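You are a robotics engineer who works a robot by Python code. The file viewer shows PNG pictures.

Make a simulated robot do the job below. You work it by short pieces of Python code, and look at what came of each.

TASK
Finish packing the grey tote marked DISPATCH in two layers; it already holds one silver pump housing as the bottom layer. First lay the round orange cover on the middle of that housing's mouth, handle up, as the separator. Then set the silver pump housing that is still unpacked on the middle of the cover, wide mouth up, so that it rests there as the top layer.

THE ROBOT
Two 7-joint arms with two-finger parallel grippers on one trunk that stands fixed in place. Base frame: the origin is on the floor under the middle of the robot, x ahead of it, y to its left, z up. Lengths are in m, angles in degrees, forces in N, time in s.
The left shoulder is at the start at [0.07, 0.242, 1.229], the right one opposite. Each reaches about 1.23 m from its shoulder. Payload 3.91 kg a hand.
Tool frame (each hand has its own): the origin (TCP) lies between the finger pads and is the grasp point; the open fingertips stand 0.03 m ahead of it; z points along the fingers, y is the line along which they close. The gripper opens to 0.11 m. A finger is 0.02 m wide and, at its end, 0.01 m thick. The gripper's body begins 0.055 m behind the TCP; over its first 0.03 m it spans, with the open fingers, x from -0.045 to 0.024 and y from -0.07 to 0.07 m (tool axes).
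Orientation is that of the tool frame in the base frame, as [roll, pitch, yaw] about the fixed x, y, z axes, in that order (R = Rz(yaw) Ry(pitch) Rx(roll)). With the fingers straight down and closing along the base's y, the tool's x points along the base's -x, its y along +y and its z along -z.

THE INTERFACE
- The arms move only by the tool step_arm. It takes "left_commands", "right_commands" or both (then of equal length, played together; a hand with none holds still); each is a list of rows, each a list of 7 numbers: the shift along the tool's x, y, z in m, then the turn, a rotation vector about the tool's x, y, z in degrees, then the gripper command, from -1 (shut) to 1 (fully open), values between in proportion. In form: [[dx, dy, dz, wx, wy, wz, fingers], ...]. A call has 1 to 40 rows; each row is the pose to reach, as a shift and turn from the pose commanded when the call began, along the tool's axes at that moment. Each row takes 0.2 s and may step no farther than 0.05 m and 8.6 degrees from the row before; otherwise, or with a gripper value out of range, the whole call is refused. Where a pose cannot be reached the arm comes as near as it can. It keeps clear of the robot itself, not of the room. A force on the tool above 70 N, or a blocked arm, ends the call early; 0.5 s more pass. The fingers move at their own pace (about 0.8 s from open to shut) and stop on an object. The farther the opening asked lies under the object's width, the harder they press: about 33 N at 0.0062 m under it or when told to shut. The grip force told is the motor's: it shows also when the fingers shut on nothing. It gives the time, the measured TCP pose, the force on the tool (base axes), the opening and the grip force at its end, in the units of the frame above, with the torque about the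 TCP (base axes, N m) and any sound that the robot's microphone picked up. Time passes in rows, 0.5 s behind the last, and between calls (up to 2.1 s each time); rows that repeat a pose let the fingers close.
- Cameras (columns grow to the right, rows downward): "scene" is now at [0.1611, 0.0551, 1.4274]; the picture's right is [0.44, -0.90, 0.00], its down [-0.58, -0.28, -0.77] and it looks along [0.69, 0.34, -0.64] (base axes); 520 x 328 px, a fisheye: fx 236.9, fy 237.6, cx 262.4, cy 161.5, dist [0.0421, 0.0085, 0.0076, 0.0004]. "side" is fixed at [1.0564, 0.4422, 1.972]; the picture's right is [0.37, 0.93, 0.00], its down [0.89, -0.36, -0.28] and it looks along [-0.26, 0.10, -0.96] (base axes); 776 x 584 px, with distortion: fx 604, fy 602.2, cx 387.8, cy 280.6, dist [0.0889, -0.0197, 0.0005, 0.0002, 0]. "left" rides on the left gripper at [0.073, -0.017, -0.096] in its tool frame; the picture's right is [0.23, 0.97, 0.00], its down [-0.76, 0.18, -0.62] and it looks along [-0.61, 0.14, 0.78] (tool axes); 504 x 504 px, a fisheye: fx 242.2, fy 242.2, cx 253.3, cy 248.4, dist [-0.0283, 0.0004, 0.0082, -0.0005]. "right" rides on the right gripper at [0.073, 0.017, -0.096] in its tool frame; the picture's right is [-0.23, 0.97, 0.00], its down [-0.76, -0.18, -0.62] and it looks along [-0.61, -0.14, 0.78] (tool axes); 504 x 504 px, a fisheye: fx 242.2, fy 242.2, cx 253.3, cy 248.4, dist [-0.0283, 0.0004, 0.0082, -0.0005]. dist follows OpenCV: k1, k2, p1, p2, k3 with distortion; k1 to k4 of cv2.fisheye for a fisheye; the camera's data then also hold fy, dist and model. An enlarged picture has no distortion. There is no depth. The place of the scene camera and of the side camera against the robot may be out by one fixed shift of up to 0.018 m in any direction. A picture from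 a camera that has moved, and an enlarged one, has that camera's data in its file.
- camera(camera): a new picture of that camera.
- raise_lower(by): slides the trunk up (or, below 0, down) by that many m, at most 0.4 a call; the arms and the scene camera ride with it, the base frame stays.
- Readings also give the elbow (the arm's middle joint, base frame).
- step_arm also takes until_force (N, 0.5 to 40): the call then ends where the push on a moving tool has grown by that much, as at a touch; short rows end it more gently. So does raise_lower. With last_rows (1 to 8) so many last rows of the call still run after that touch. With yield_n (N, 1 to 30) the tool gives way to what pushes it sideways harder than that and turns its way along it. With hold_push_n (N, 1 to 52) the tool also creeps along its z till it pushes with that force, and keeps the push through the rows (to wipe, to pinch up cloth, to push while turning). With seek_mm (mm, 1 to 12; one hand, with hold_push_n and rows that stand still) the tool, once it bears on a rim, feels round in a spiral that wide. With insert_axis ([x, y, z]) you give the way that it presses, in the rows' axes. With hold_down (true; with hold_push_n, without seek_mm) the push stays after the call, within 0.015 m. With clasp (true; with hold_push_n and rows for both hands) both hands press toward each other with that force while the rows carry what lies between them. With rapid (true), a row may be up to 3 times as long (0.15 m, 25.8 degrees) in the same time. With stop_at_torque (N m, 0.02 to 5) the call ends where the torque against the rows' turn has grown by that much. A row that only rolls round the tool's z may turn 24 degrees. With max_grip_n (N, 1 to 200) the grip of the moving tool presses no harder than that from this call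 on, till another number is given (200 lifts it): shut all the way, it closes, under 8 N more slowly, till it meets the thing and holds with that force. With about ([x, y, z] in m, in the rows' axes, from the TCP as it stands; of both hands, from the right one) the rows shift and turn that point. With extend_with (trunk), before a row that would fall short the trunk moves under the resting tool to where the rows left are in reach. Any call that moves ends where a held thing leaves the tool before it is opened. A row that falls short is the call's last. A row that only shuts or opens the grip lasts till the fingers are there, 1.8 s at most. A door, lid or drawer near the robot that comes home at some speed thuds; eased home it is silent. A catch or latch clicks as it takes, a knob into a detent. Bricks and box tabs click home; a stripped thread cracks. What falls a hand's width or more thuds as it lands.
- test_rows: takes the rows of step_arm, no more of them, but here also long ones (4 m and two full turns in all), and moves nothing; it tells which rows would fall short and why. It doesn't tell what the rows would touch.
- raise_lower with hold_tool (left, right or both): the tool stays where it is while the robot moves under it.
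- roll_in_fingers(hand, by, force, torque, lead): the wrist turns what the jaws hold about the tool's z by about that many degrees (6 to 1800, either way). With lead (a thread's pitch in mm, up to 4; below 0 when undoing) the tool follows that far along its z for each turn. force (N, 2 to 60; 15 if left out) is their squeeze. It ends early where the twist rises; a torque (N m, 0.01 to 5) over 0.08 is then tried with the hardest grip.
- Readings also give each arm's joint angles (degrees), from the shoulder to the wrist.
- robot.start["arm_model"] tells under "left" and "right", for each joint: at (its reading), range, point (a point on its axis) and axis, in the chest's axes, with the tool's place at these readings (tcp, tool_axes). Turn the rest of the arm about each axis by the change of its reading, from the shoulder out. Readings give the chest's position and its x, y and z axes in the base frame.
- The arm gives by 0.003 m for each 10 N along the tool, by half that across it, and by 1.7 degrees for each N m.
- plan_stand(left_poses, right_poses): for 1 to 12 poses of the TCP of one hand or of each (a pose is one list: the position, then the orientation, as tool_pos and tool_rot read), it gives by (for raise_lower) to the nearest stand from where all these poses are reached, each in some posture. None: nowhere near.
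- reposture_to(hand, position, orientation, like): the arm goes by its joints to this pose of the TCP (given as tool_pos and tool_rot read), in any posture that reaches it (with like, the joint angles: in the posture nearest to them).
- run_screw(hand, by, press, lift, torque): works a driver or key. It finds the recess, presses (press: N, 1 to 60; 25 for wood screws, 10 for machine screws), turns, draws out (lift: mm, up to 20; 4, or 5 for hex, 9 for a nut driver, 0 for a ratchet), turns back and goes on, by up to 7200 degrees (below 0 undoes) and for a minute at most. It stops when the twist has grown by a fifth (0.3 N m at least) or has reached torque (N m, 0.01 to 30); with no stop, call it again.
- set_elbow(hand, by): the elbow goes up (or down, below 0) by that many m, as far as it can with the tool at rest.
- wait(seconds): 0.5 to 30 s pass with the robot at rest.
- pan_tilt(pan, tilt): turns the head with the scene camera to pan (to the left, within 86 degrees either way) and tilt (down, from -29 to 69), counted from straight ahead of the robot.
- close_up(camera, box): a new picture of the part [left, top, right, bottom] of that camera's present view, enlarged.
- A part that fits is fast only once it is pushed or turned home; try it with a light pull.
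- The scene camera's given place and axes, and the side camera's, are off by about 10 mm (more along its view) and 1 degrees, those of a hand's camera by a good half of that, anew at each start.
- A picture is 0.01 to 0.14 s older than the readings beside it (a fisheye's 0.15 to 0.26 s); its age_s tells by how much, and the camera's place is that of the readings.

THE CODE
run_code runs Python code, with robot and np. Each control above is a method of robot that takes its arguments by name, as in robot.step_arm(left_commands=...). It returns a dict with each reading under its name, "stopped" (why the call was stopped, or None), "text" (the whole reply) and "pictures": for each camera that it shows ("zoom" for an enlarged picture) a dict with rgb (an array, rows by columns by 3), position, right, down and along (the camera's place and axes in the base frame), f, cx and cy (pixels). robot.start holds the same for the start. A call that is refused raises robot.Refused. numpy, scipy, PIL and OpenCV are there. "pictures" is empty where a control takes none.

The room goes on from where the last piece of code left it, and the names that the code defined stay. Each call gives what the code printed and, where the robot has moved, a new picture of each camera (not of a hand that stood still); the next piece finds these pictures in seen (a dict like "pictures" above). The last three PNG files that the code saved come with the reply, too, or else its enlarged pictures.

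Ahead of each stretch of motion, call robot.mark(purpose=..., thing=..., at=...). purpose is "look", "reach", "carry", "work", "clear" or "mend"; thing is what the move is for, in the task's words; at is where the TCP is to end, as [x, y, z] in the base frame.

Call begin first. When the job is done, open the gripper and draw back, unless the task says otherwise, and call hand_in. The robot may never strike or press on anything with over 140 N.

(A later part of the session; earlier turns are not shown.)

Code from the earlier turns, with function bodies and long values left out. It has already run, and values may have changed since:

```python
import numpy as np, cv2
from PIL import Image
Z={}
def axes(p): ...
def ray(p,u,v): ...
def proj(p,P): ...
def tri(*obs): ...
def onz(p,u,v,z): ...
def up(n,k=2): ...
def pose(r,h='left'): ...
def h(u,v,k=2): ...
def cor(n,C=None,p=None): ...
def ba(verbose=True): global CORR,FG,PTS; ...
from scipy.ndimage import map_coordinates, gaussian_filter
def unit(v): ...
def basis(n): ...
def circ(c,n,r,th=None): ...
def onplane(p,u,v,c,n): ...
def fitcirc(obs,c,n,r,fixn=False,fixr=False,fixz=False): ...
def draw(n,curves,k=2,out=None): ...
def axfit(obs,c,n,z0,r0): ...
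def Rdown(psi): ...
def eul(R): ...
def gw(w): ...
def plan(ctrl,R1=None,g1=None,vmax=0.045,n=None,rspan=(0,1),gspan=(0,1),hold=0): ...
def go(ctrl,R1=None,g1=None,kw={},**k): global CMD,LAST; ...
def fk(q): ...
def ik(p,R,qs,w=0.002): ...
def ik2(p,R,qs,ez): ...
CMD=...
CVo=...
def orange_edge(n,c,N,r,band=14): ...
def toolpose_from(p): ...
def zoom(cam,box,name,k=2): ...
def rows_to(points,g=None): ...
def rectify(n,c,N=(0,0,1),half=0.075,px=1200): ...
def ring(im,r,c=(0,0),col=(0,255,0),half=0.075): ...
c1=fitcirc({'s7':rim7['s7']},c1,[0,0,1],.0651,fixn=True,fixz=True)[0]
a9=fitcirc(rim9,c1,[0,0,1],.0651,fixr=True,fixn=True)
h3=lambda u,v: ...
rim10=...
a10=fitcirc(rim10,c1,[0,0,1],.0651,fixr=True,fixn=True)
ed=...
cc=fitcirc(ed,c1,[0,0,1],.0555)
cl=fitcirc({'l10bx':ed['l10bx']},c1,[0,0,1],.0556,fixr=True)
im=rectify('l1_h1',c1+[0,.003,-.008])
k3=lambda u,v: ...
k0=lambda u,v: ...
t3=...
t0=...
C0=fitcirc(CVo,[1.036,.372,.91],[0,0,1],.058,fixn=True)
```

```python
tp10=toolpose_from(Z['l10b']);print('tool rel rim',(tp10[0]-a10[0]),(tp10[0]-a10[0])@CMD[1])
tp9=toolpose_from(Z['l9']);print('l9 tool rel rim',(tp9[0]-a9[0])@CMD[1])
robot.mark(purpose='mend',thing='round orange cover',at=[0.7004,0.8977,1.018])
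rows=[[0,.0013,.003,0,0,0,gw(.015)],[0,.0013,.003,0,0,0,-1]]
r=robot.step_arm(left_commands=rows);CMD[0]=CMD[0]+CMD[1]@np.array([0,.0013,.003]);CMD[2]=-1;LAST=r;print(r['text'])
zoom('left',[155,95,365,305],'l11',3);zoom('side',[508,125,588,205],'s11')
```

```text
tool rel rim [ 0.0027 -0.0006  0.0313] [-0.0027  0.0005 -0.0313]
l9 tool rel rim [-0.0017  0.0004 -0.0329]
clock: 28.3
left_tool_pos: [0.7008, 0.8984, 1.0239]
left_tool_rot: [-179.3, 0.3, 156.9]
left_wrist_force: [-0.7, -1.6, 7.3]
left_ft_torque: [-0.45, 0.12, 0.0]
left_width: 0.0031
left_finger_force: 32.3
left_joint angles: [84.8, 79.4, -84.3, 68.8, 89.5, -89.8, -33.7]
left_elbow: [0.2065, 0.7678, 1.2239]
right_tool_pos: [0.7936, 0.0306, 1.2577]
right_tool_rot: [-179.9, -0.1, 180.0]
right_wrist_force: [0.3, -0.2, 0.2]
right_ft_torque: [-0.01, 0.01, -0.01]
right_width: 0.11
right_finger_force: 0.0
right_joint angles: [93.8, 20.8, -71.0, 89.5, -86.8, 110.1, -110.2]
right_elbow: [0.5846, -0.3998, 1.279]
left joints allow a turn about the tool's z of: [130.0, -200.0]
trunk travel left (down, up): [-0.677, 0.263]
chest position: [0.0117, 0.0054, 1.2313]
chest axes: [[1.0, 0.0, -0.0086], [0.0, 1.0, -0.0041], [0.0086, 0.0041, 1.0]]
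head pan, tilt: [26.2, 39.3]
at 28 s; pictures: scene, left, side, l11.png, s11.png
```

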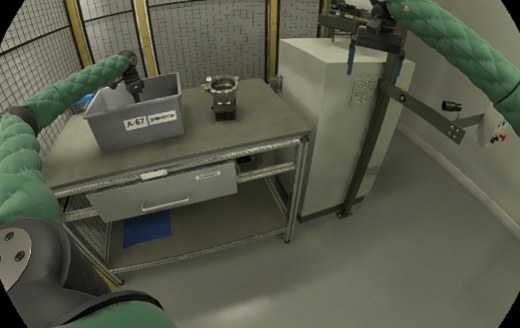

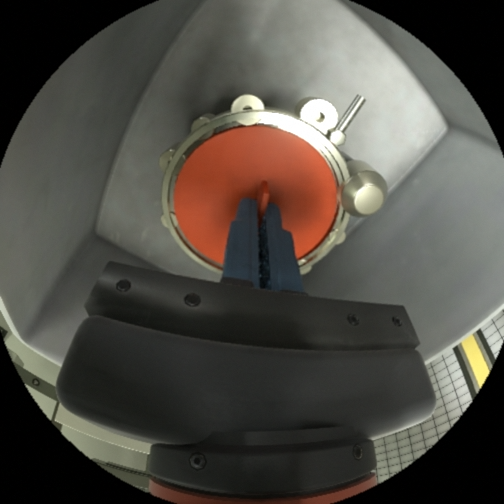

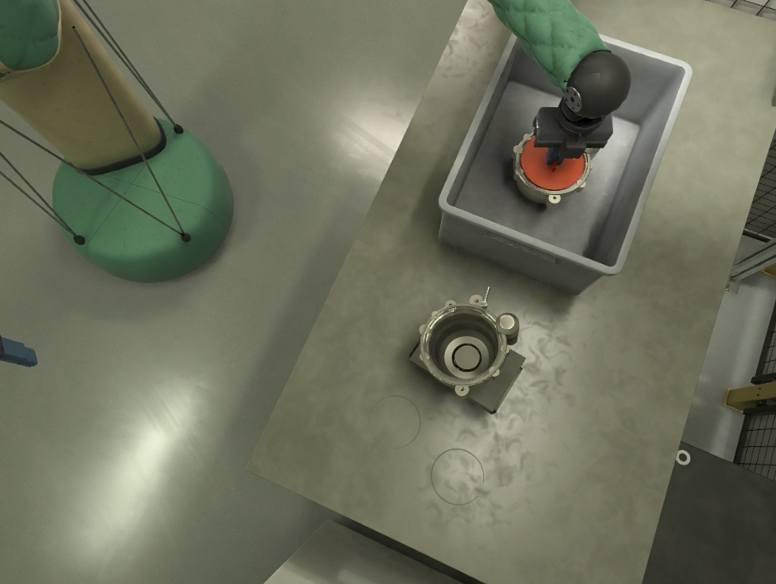

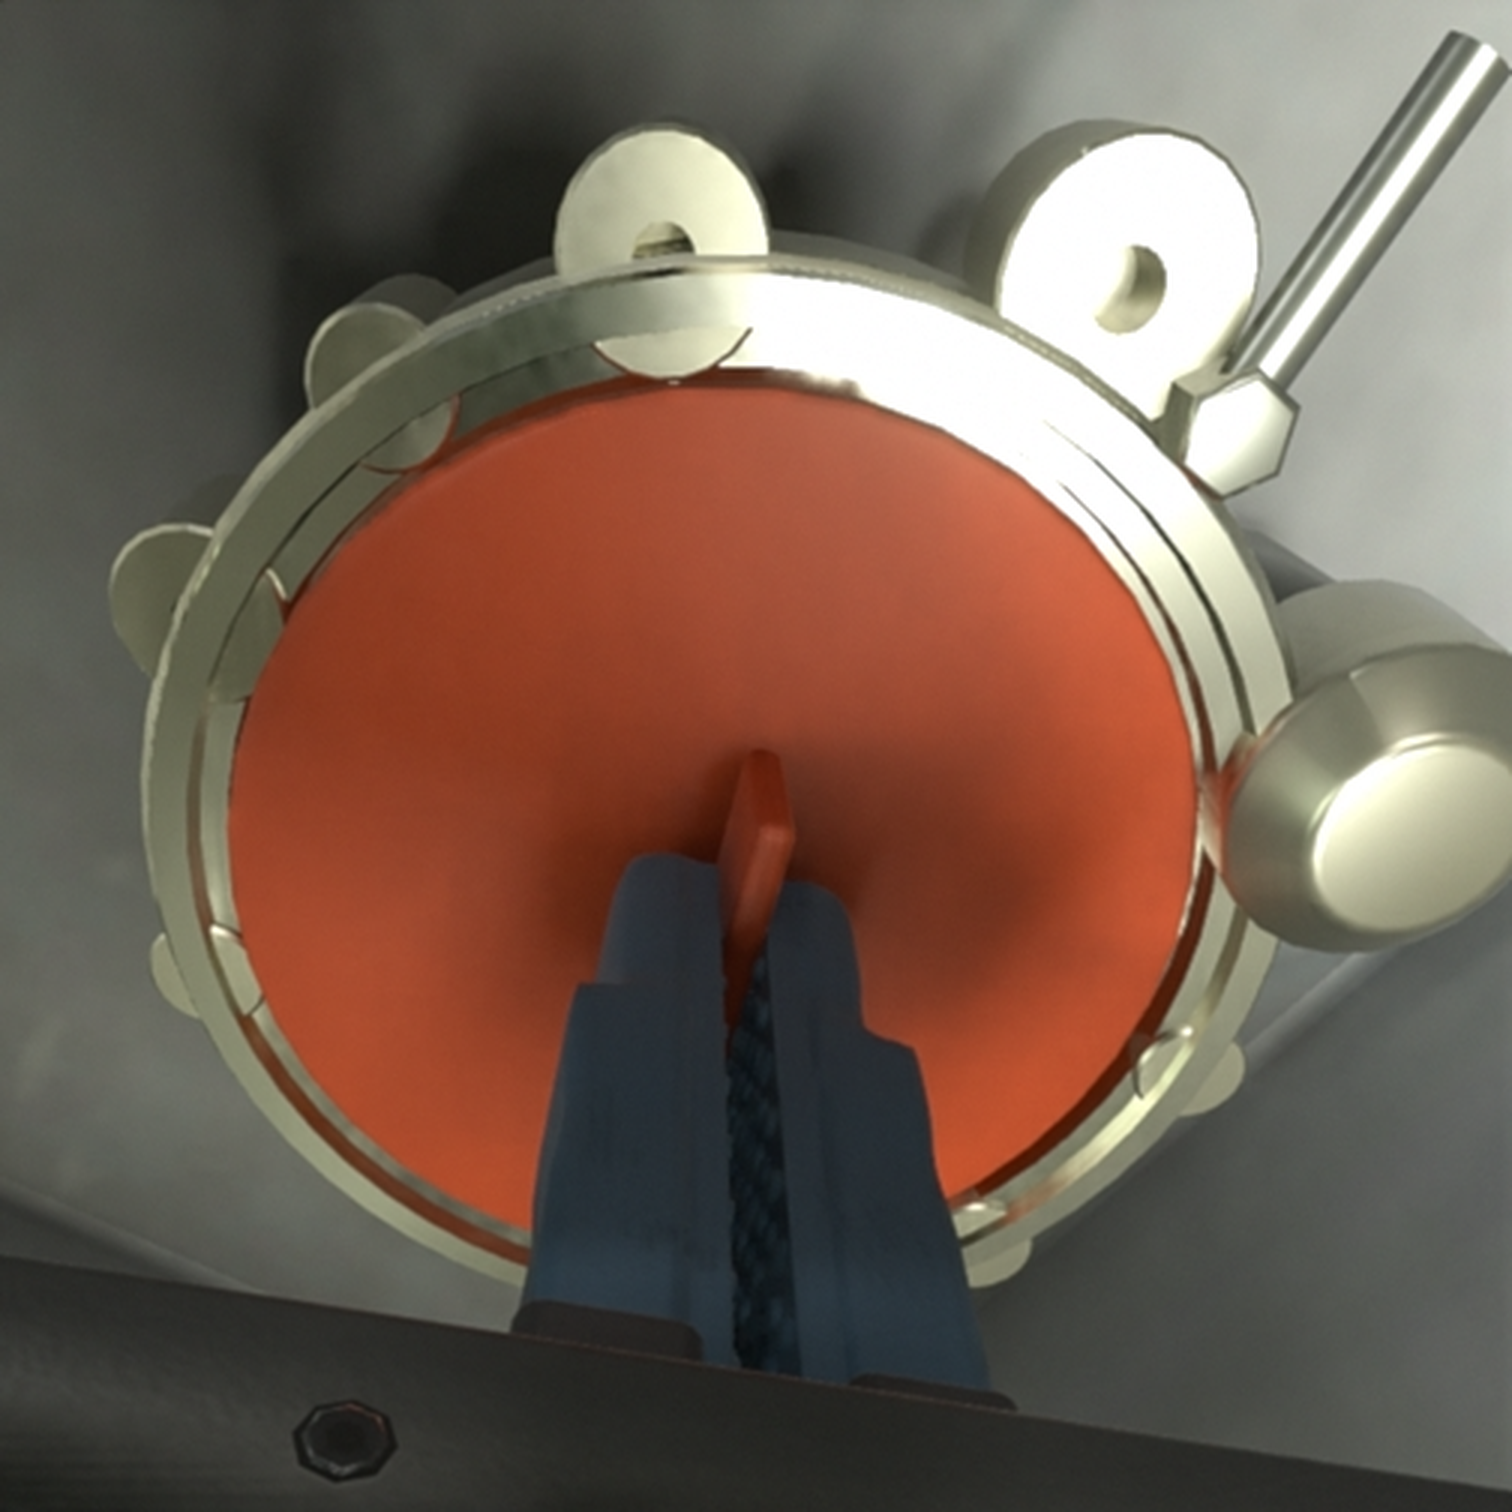

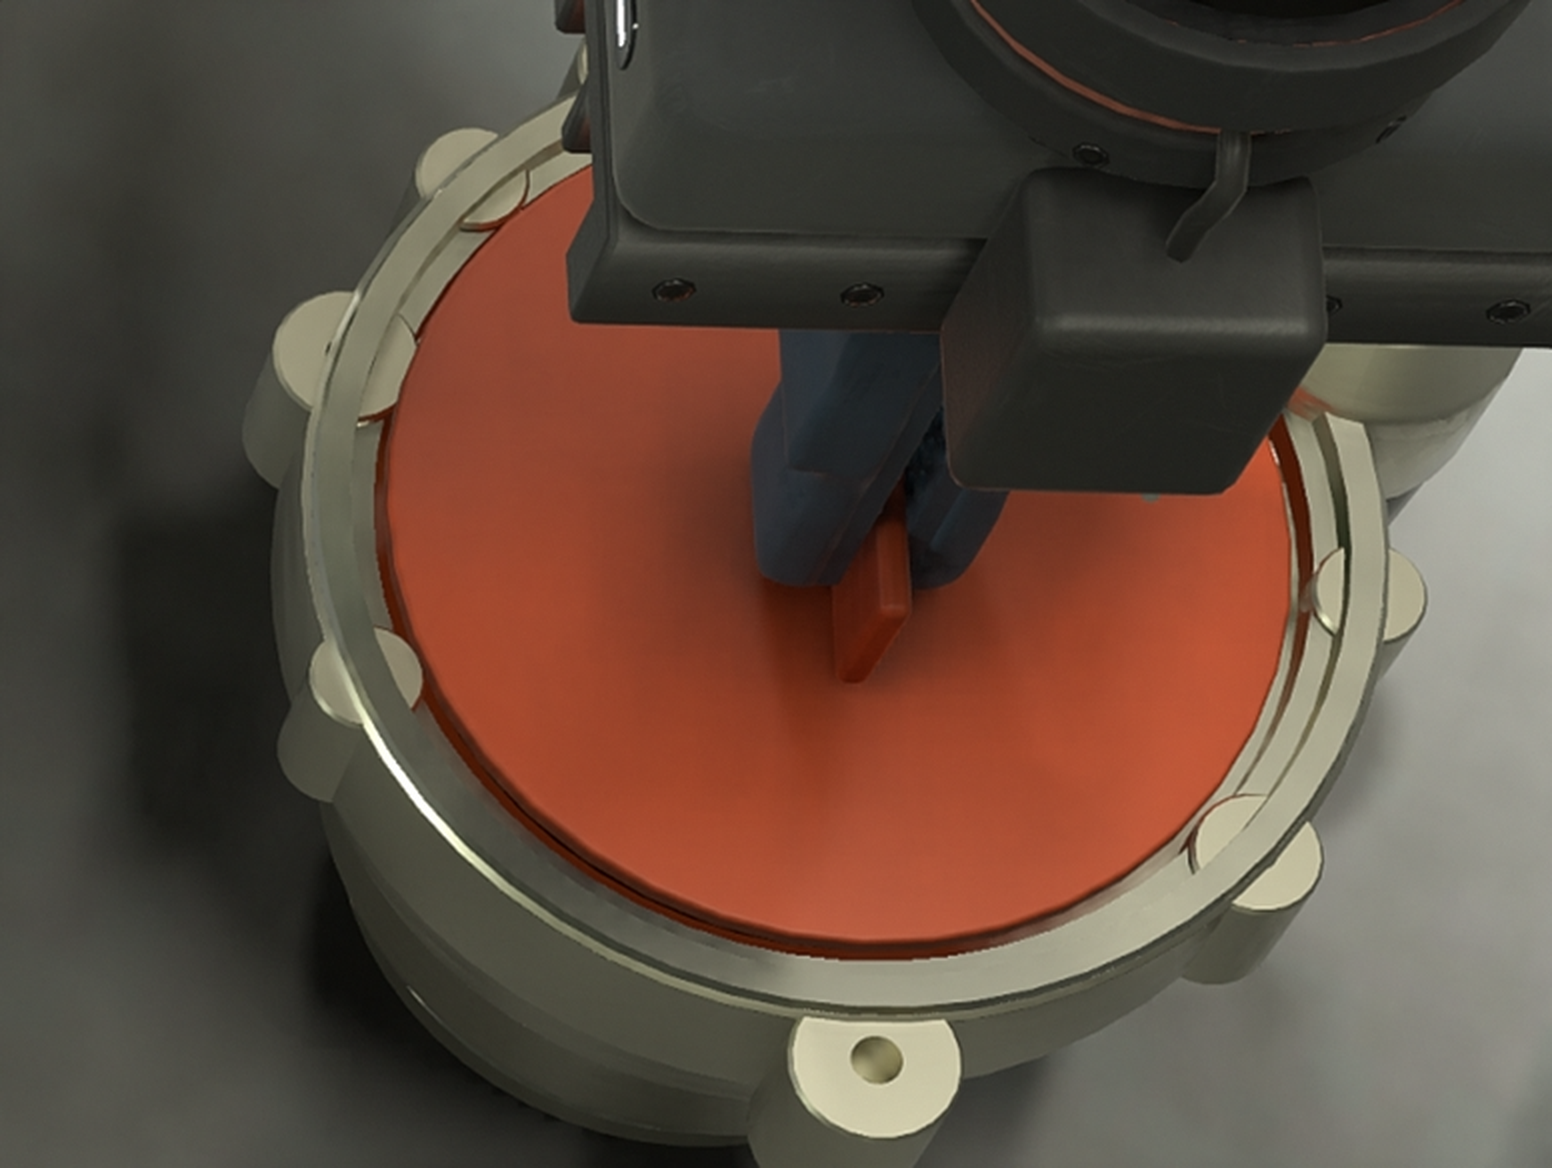

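```python
def edge_refine(n,c,N,r,band=5,sig=0.8,th=None,chan=None,minq=6):
    p=cor(n);im=Z[n]['rgb'].astype(float)
    g=gaussian_filter(im.mean(2) if chan is None else chan(im),sig)
    P=proj(p,circ(c,N,r,th));Q=proj(p,circ(c,N,r*1.02,th));out=[];s=np.arange(-band,band+.01,.25)
    for a,b in zip(P,Q):
        xy=a+np.outer(s,unit(b-a))
        if xy.min()<1 or xy[:,0].max()>im.shape[1]-2 or xy[:,1].max()>im.shape[0]-2: continue
        v=np.abs(np.gradient(map_coordinates(g,[xy[:,1],xy[:,0]],order=3),.25));i=v.argmax()
        if v[i]>minq and 0<i<len(s)-1: out.append(tuple(xy[i]))
    return out
rim11={'l11':[h3(740,255),h3(141,775),h3(215,528),h3(314,408),h3(430,326),h3(557,275),h3(1000,316),h3(1225,500),h3(1291,690),h3(200,1016),h3(290,1142),h3(400,1230),h3(520,1285),h3(1100,1190),h3(1270,965)]}
a11=fitcirc(rim11,c1,[0,0,1],.0651,fixr=True,fixn=True)
Z['l11x']=dict(Z['l11']);Z['l11x']['position']=Z['l11']['position']+c1-a11[0]
ed={'l11x':[h3(740,386),h3(229,830),h3(246,700),h3(330,552),h3(450,450),h3(600,394),h3(900,412),h3(1050,500),h3(1150,620),h3(1197,790),h3(265,990),h3(372,1137),h3(525,1225),h3(1170,970),h3(1080,1105),h3(960,1190)],
's11':[h(590,166),h(450,279),h(381,480),h(420,680),h(530,830),h(700,921),h(900,948),h(1290,560),h(1255,725),h(1100,888)]}
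cc=fitcirc(ed,c1,[0,0,1],.0555);print(cc[0]-c1)
cl=fitcirc({'l11x':ed['l11x']},c1,[0,0,1],.0556,fixr=True);print(cl[0]-c1)
for n in ['l11x','s11']:
    im=rectify(n,c1-[0,0,.003]);ring(im,.0572);Image.fromarray(im).save(n+'_r.png')
```

```text
c [0.6999 0.8988 0.9904] n [-0.  0.  1.] tilt 0.00 r 0.0651 med 0.06
c [0.7004 0.896  0.9888] n [0.0182 0.0075 0.9998] tilt 1.13 r 0.0554 med 0.16
[-0.0001 -0.0009 -0.0017]
c [0.7008 0.8962 0.9881] n [0.0153 0.0172 0.9997] tilt 1.32 r 0.0556 med 0.14
[ 0.0003 -0.0007 -0.0023]
at 28 s; pictures: l11x_r.png, s11_r.png
```

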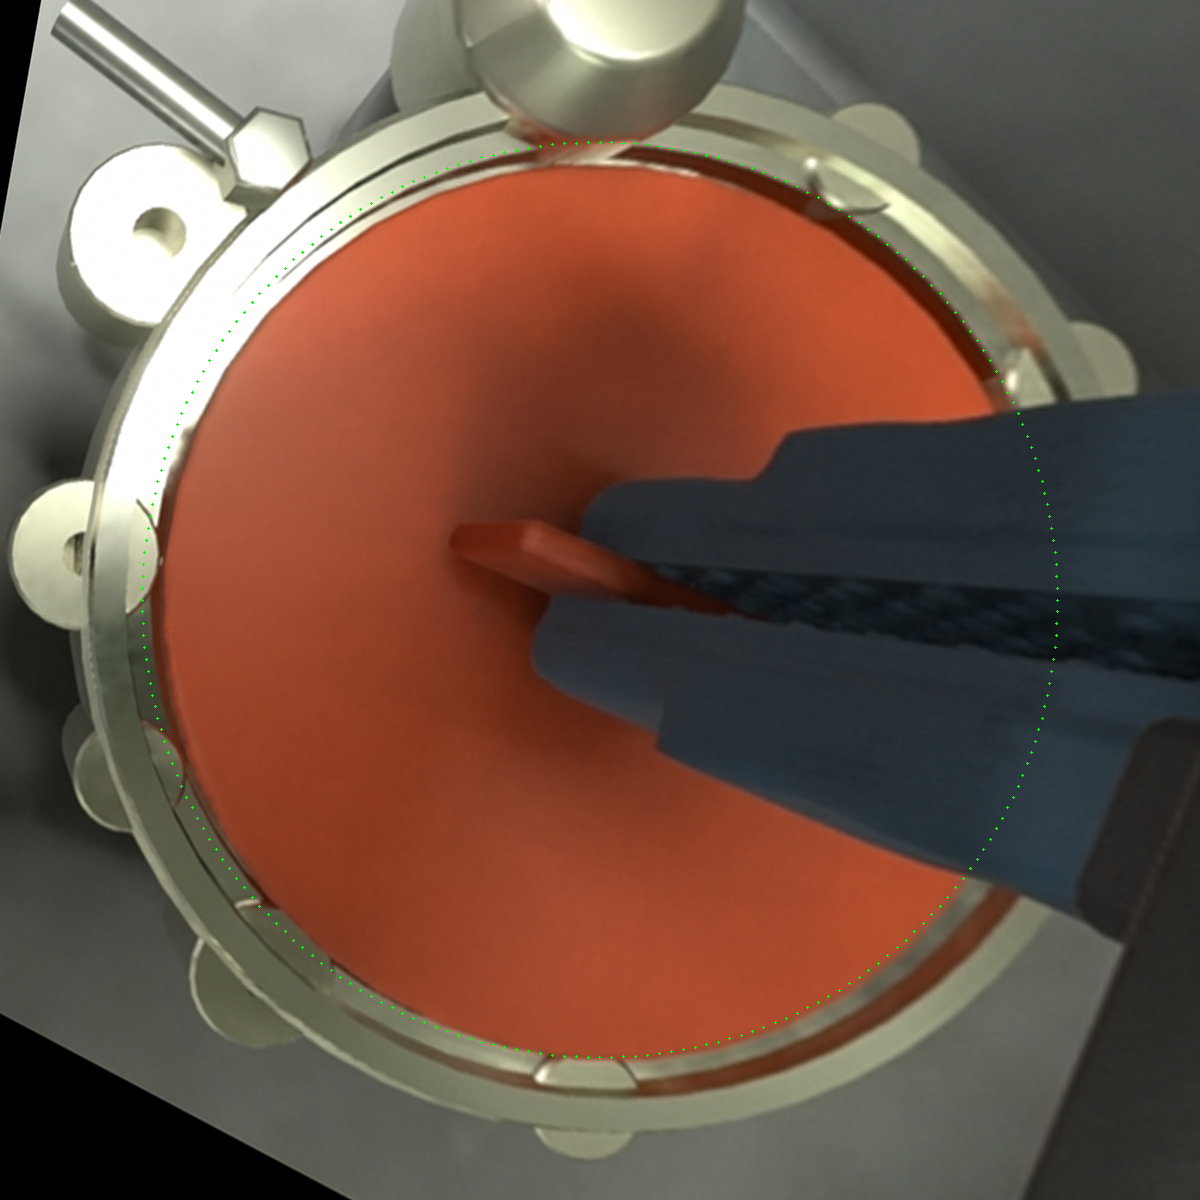

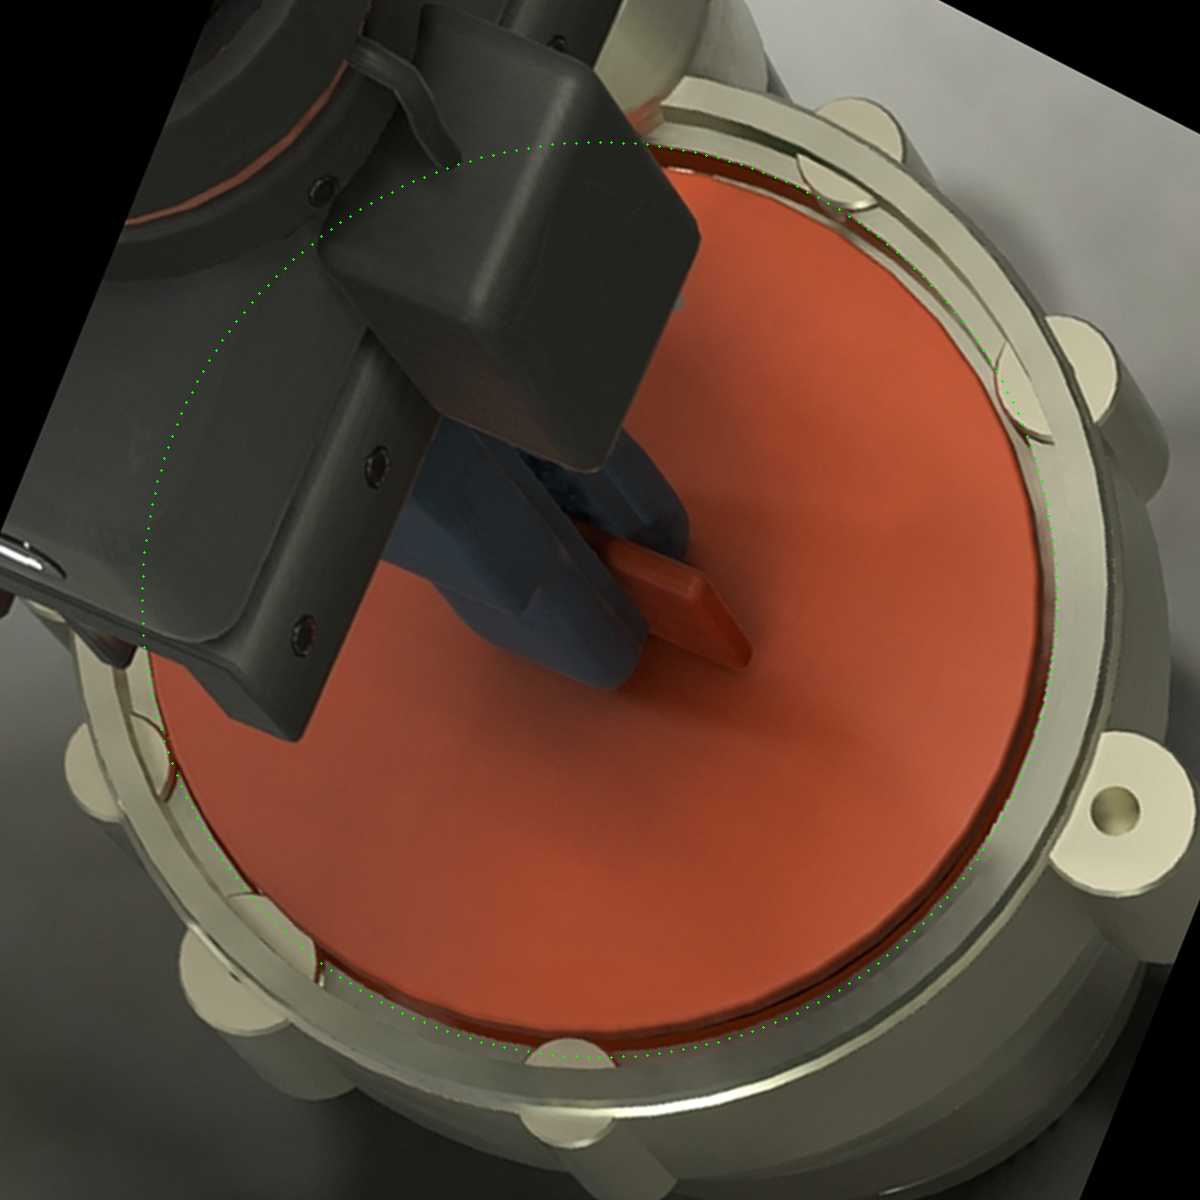

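```python
p0=CMD[0].copy()
pts=[p0+[0,.0003,.0028],p0+[.0001,.0006,.003]]+[p0+[.0001,.0006,dz] for dz in np.arange(.0015,-.0101,-.0015)]
r=robot.step_arm(left_commands=rows_to(pts),until_force=6);LAST=r;print(len(pts),r['text'])
zoom('left',[155,95,365,305],'l12',3);zoom('side',[508,125,588,205],'s12')
```

```text
10 clock: 30.0
left_tool_pos: [0.701, 0.8984, 1.0252]
left_tool_rot: [-179.3, 0.0, 156.9]
left_wrist_force: [2.1, -1.5, 1.6]
left_ft_torque: [-0.19, 0.04, -0.03]
left_width: 0.0026
left_finger_force: 33.0
left_joint angles: [84.7, 79.3, -84.0, 68.8, 89.2, -90.1, -33.6]
left_elbow: [0.2065, 0.7678, 1.2239]
right_tool_pos: [0.794, 0.031, 1.2577]
right_tool_rot: [-179.9, -0.1, 180.0]
right_wrist_force: [0.3, 0.0, 0.2]
right_ft_torque: [-0.02, -0.01, -0.01]
right_width: 0.11
right_finger_force: 0.1
right_joint angles: [93.8, 20.8, -70.9, 89.6, -86.7, 110.2, -110.1]
right_elbow: [0.5852, -0.3979, 1.2773]
left joints allow a turn about the tool's z of: [130.0, -200.0]
trunk travel left (down, up): [-0.677, 0.263]
chest position: [0.0112, 0.0054, 1.2305]
chest axes: [[1.0, 0.0, -0.0092], [-0.0001, 1.0, -0.0045], [0.0092, 0.0045, 0.9999]]
head pan, tilt: [26.2, 39.3]
stopped in row 6 (left hand): the force on the tool changed by as much as was asked; the commanded pose now lies on the row's line, as far along as the tool got
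at 30 s; pictures: scene, side, l12.png, s12.png
```

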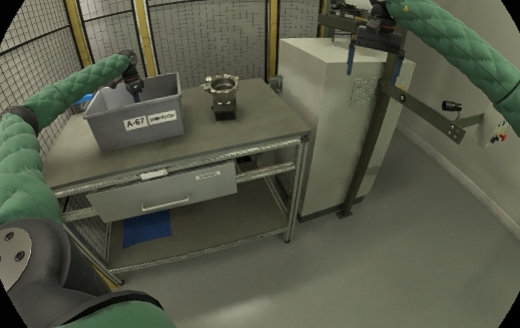

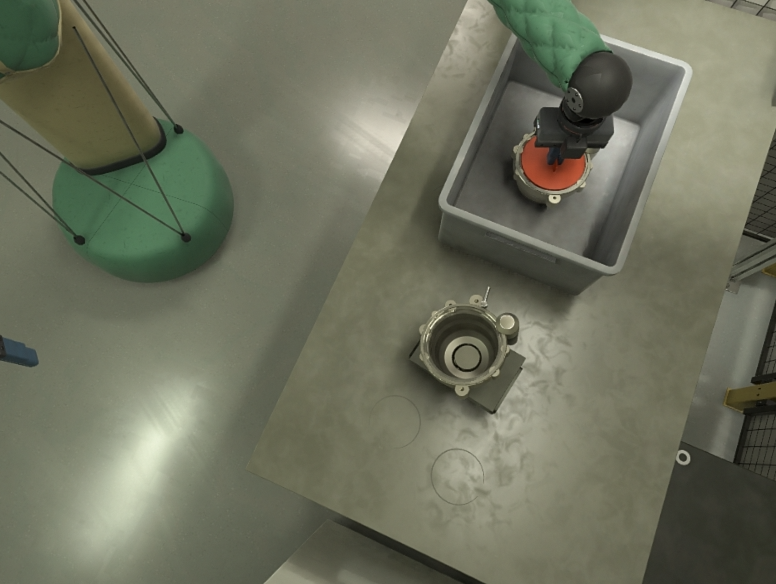

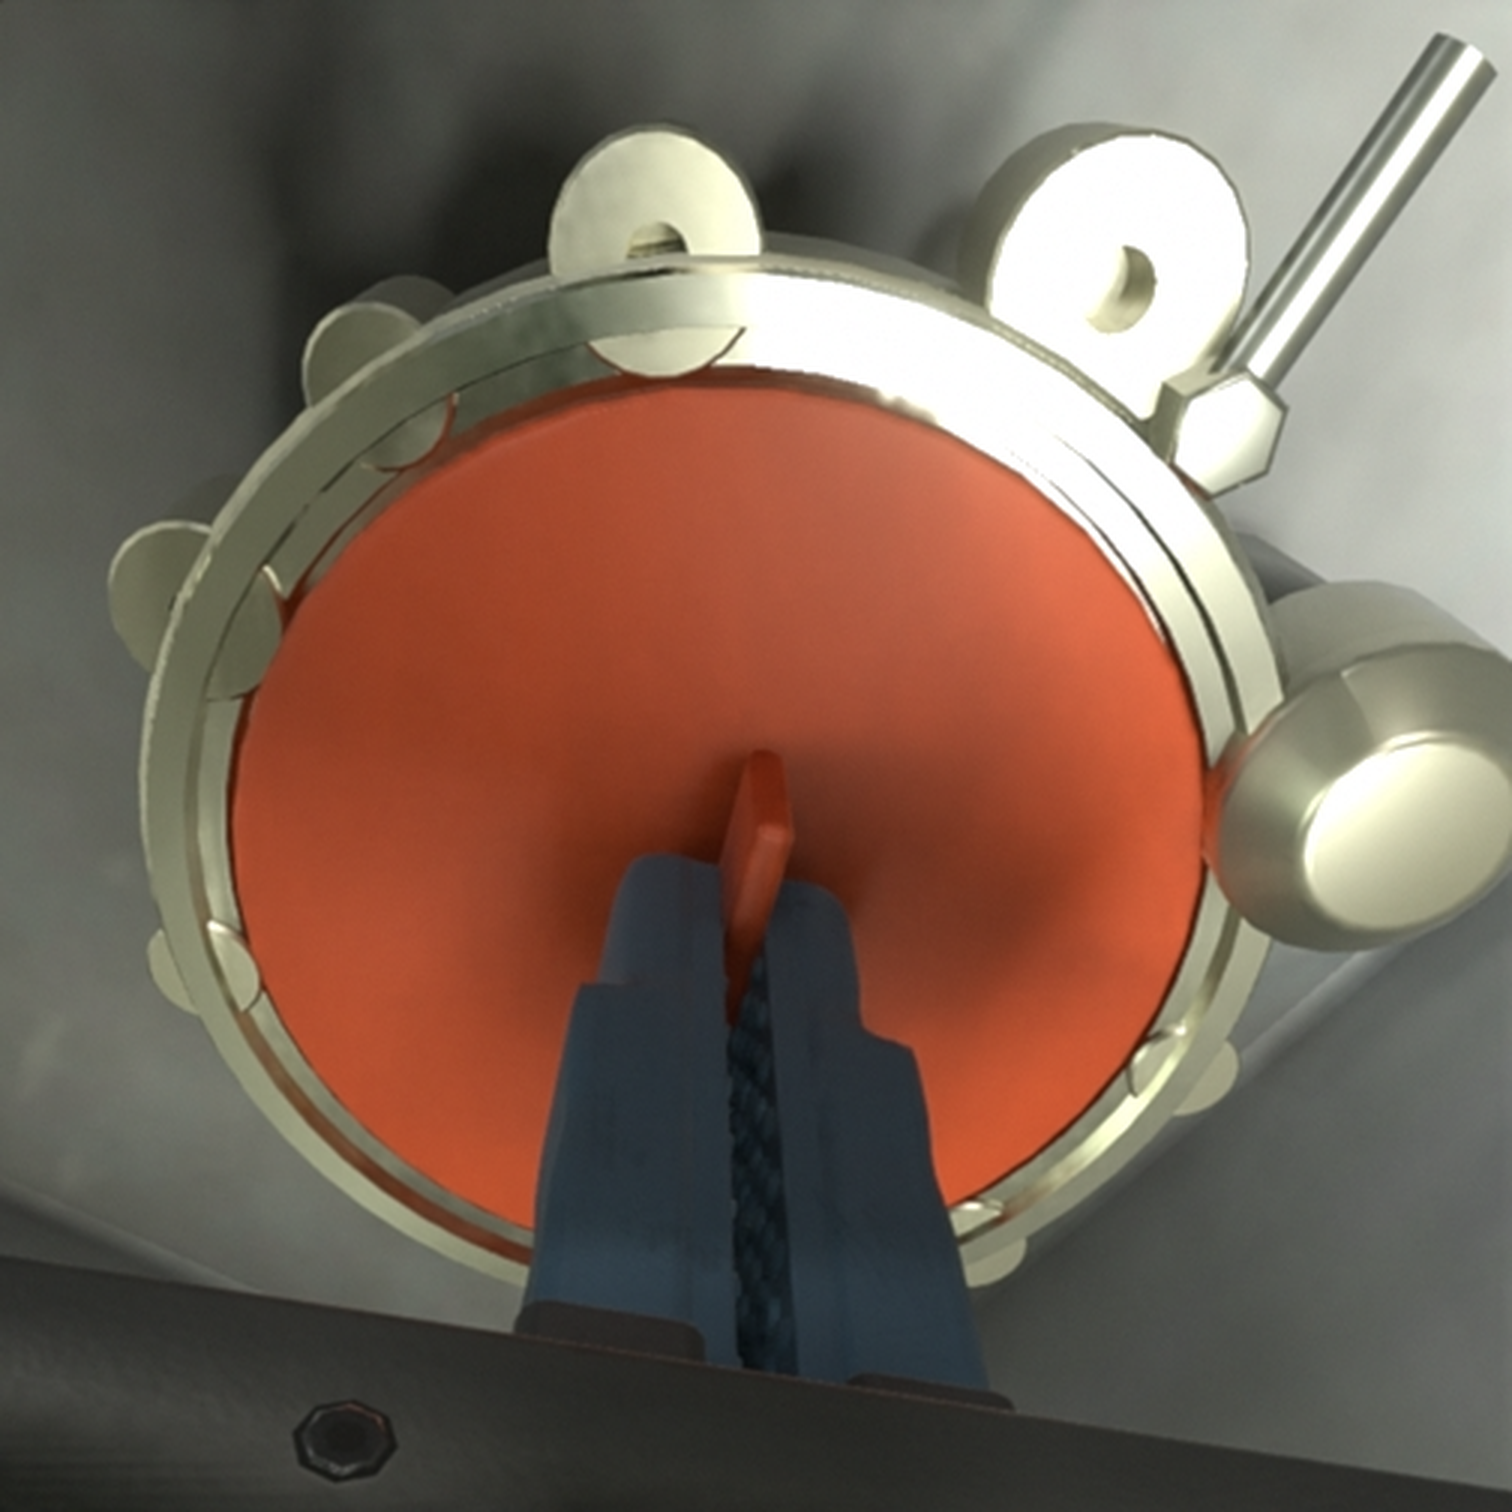

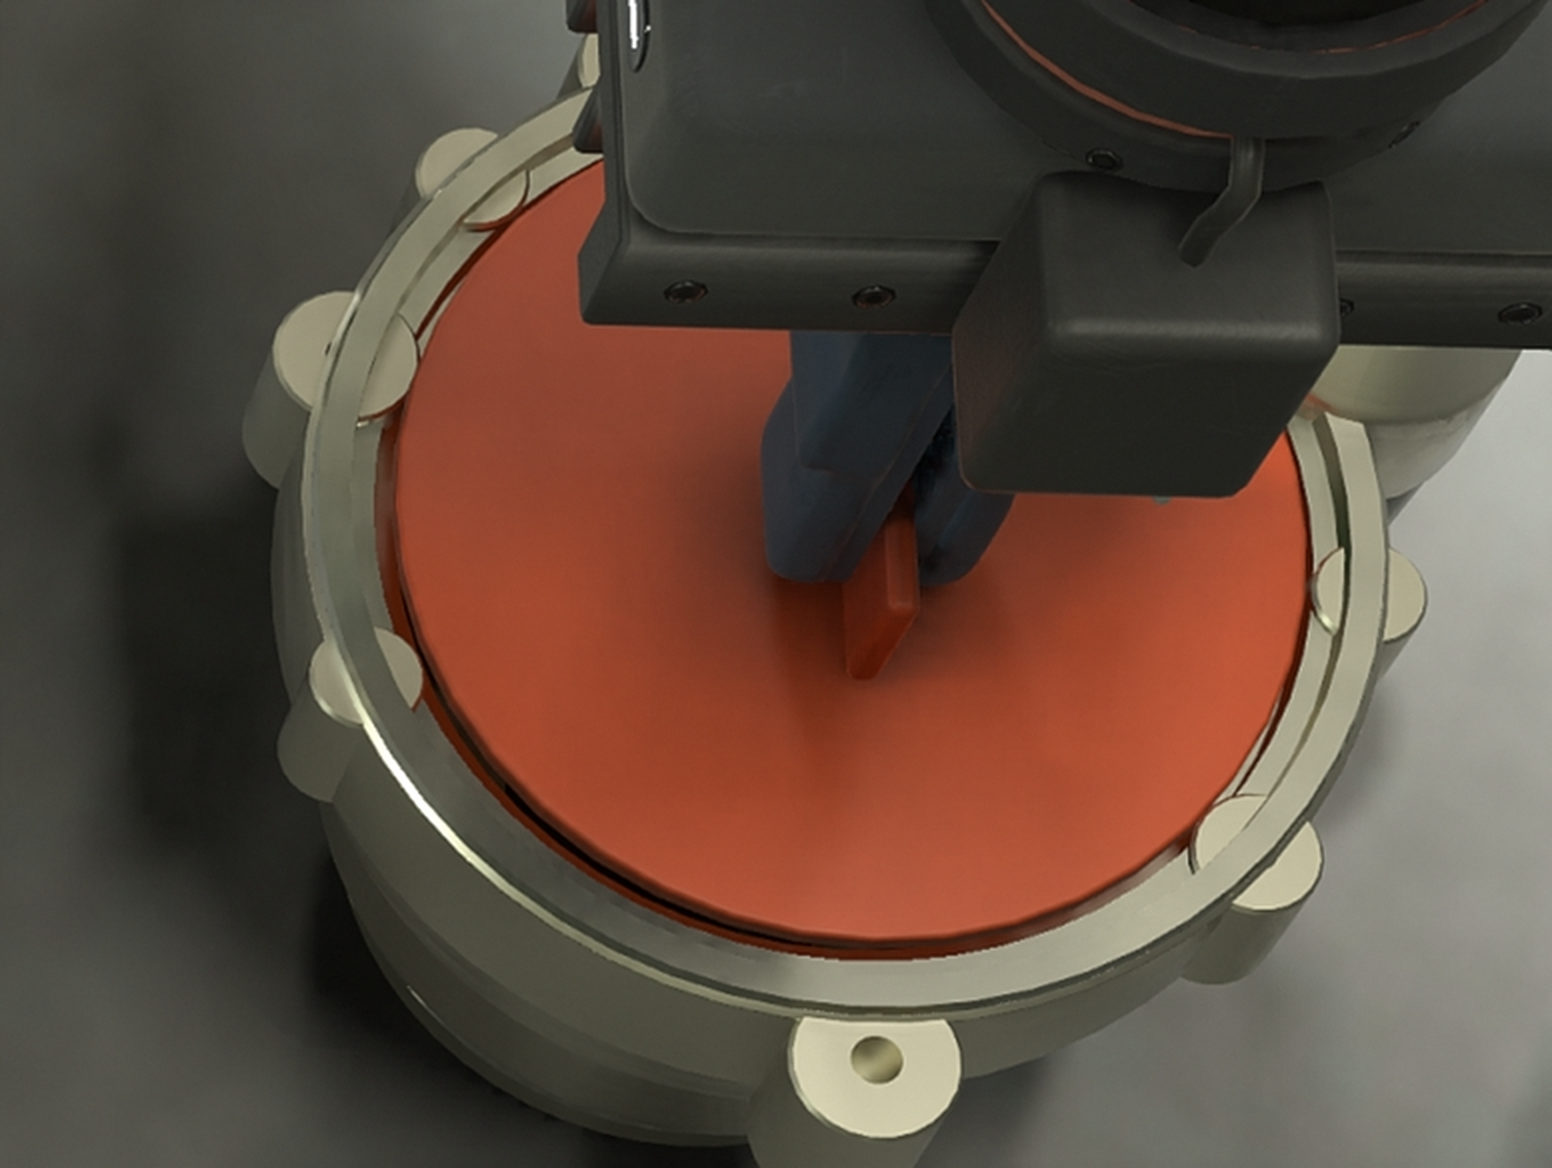

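```python
TH=np.radians(np.arange(0,360,2.))
def rim_in(n,guess):
    th=np.radians(np.r_[np.arange(106,125,2),np.arange(152,166,2),np.arange(186,194,2),np.arange(210,220,2),np.arange(242,260,2),np.arange(276,322,2),np.arange(38,52,2),np.arange(68,78,2)])
    c=guess
    for band in (6,3):
        pts=edge_refine(n,c,[0,0,1],.0651,band,th=th,minq=2.5)
        c=fitcirc({n:pts},c,[0,0,1],.0651,fixr=True,fixn=True)[0]
    return c
rim12={'l12':[h3(740,255),h3(139,775),h3(213,526),h3(311,407),h3(427,324),h3(551,276),h3(990,318),h3(1214,500),h3(1282,692),h3(198,1014),h3(290,1142),h3(400,1231),h3(520,1285),h3(1100,1186),h3(1264,962)]}
a12=fitcirc(rim12,c1,[0,0,1],.0651,fixr=True,fixn=True);print('auto');rim_in('l12',a12[0])
Z['l12x']=dict(Z['l12']);Z['l12x']['position']=Z['l12']['position']+c1-a12[0]
ed={'l12x':[h3(740,386),h3(234,830),h3(250,700),h3(332,556),h3(450,452),h3(600,396),h3(900,412),h3(1050,497),h3(1154,620),h3(1204,790),h3(268,990),h3(374,1135),h3(525,1225),h3(1178,970),h3(1084,1112),h3(960,1198)],
's12':[h(602,159),h(460,279),h(394,480),h(430,680),h(530,820),h(700,915),h(900,946),h(1306,560),h(1270,722),h(1100,892)]}
cc=fitcirc(ed,c1,[0,0,1],.0555);print(cc[0]-c1)
cl=fitcirc({'l12x':ed['l12x']},c1,[0,0,1],.0556,fixr=True);print(cl[0]-c1)
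for n in ['l12x','s12']:
    im=rectify(n,c1-[0,0,.002]);ring(im,.0555);Image.fromarray(im).save(n+'_r.png')
```

```text
c [0.6989 0.8978 0.9902] n [-0. -0.  1.] tilt 0.00 r 0.0651 med 0.11
auto
c [0.6997 0.8975 0.9895] n [-0. -0.  1.] tilt 0.00 r 0.0651 med 0.19
c [0.7    0.8975 0.9894] n [ 0. -0.  1.] tilt 0.00 r 0.0651 med 0.12
c [0.7007 0.8971 0.9896] n [ 0.0186 -0.0007  0.9998] tilt 1.07 r 0.0555 med 0.10
[ 0.0002  0.0002 -0.0008]
c [0.7008 0.8971 0.9892] n [0.0143 0.0018 0.9999] tilt 0.82 r 0.0556 med 0.08
[ 0.0003  0.0001 -0.0012]
at 30 s; pictures: l12x_r.png, s12_r.png
```

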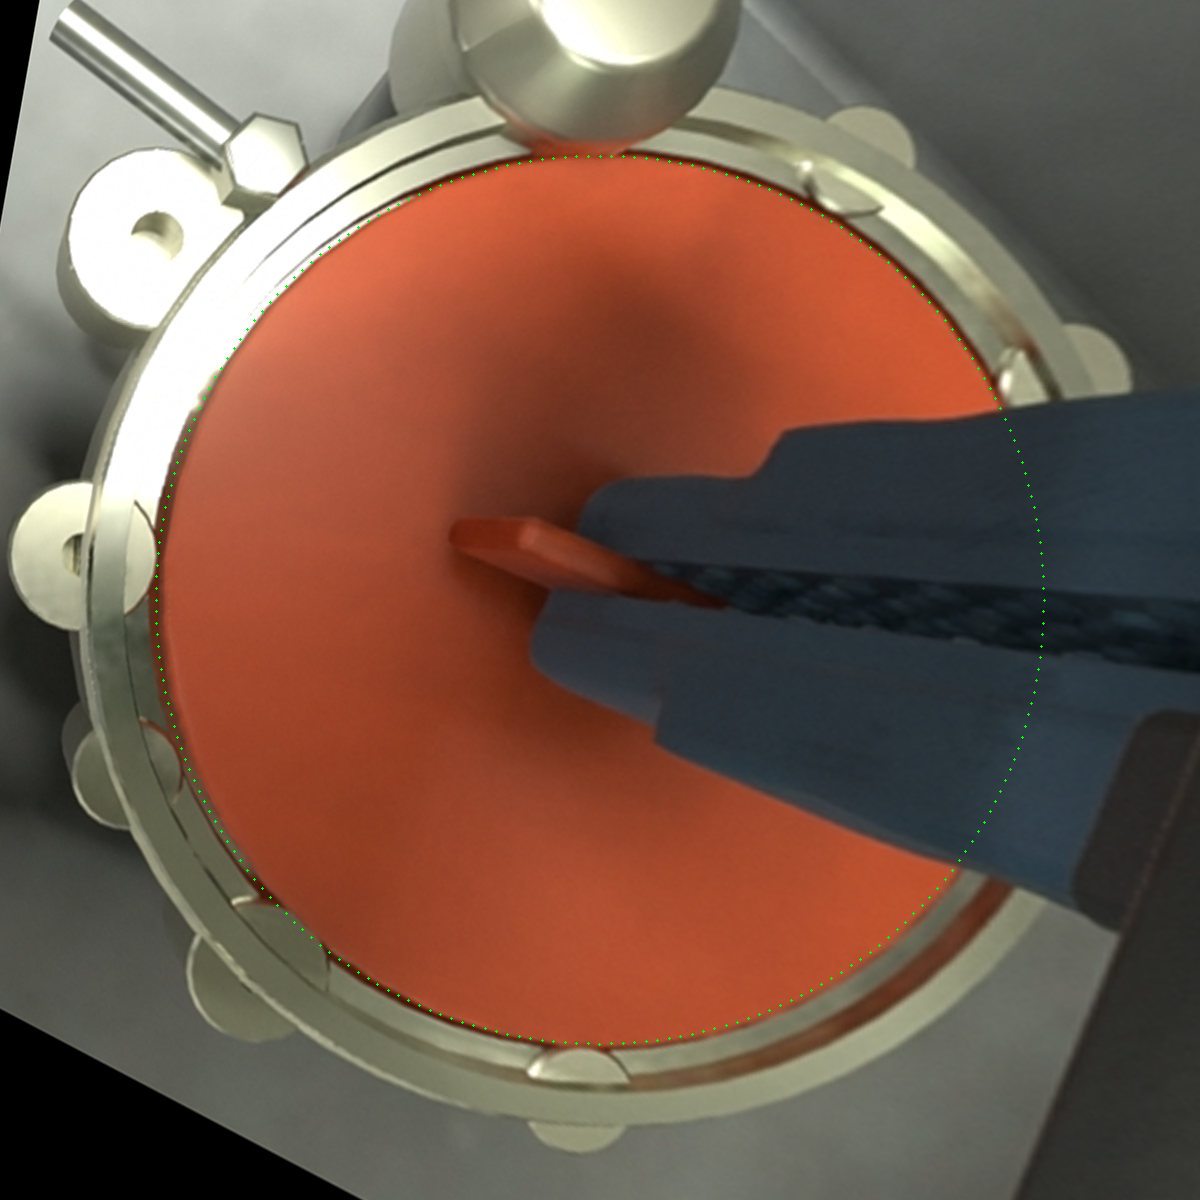

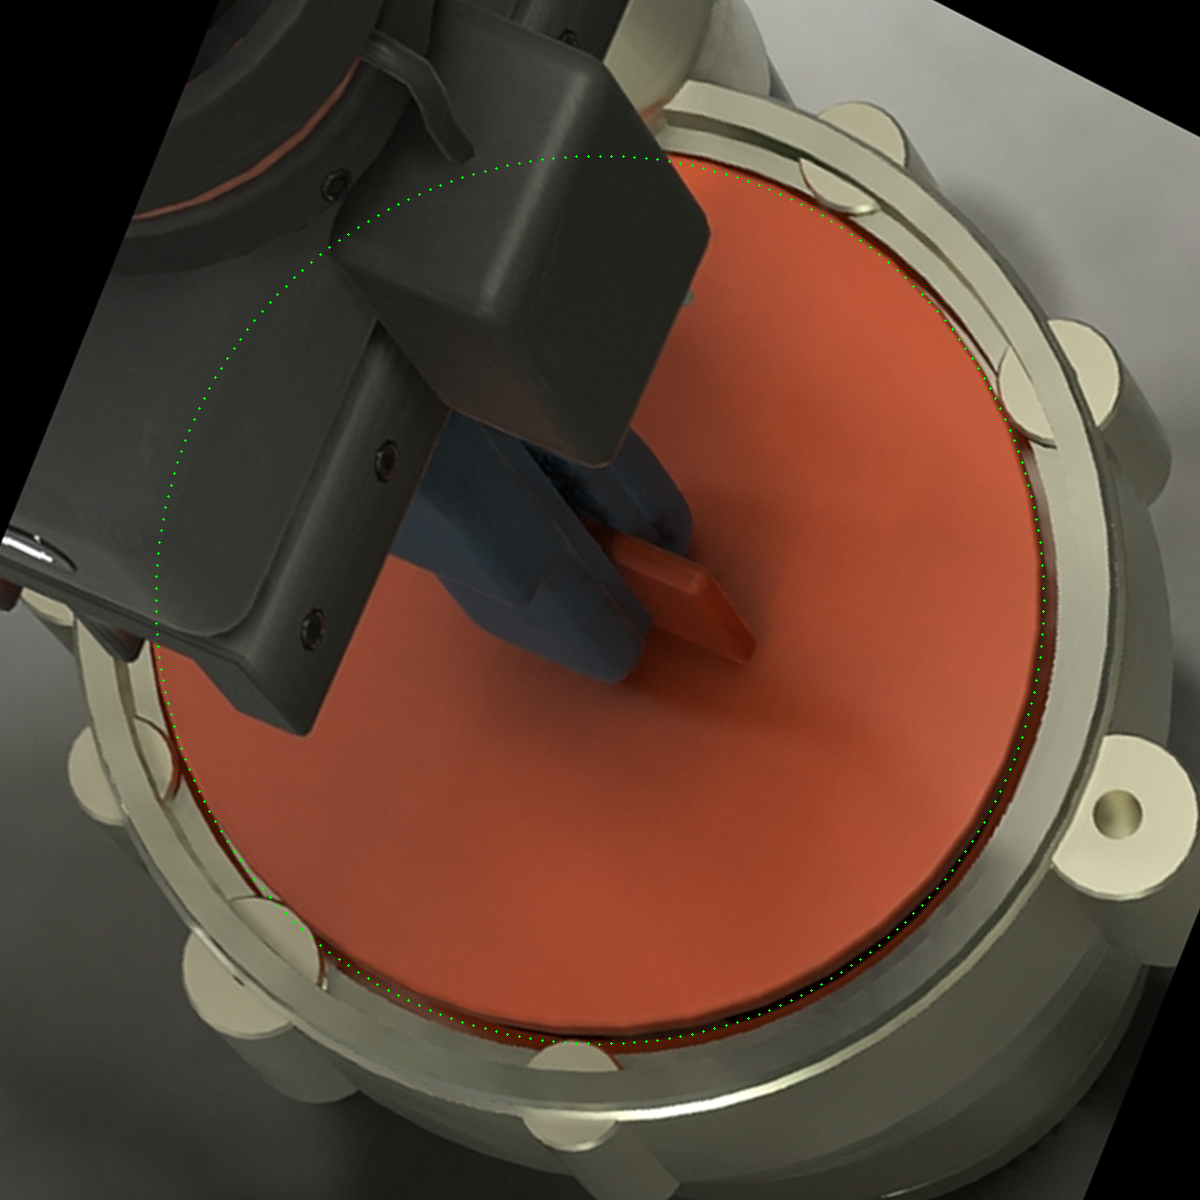

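```python
CMD[0]=np.r_[(p0+[.0001,.0006,0])[:2],1.0243];p0=CMD[0].copy()
u=np.array([np.cos(np.radians(40)),np.sin(np.radians(40)),0])
robot.mark(purpose='work',thing='round orange cover',at=[0.7010,0.8987,1.020])
pts=[p0+u*a+[0,0,dz] for a,dz in [(.0008,-.001),(.0015,-.002),(.002,-.003),(.002,-.004),(.0017,-.005),(.0012,-.006),(.0007,-.0065)]]
r=robot.step_arm(left_commands=rows_to(pts),until_force=20);LAST=r;print(len(pts),r['text'])
if not r['stopped']: CMD[0]=pts[-1]
zoom('left',[155,95,365,305],'l13',3);zoom('side',[508,125,588,205],'s13')
```

```text
7 clock: 31.6
left_tool_pos: [0.7017, 0.8989, 1.0224]
left_tool_rot: [-178.9, -0.3, 156.8]
left_wrist_force: [-0.5, 0.0, 15.1]
left_ft_torque: [-0.38, 0.39, -0.05]
left_width: 0.0031
left_finger_force: 33.4
left_joint angles: [84.4, 78.9, -83.9, 67.9, 89.4, -90.4, -34.2]
left_elbow: [0.2103, 0.7657, 1.2225]
right_tool_pos: [0.7938, 0.0307, 1.2575]
right_tool_rot: [-179.9, -0.1, 180.0]
right_wrist_force: [-0.3, 1.3, 0.2]
right_ft_torque: [-0.05, 0.0, 0.02]
right_width: 0.11
right_finger_force: 0.0
right_joint angles: [93.8, 20.6, -71.0, 89.3, -86.8, 110.1, -110.2]
right_elbow: [0.589, -0.4008, 1.2796]
left joints allow a turn about the tool's z of: [130.0, -200.0]
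trunk travel left (down, up): [-0.677, 0.263]
chest position: [0.0103, 0.0045, 1.2303]
chest axes: [[1.0, -0.0001, -0.0081], [0.0, 1.0, -0.0035], [0.0081, 0.0035, 1.0]]
head pan, tilt: [26.2, 39.3]
at 32 s; pictures: scene, side, l13.png, s13.png
```

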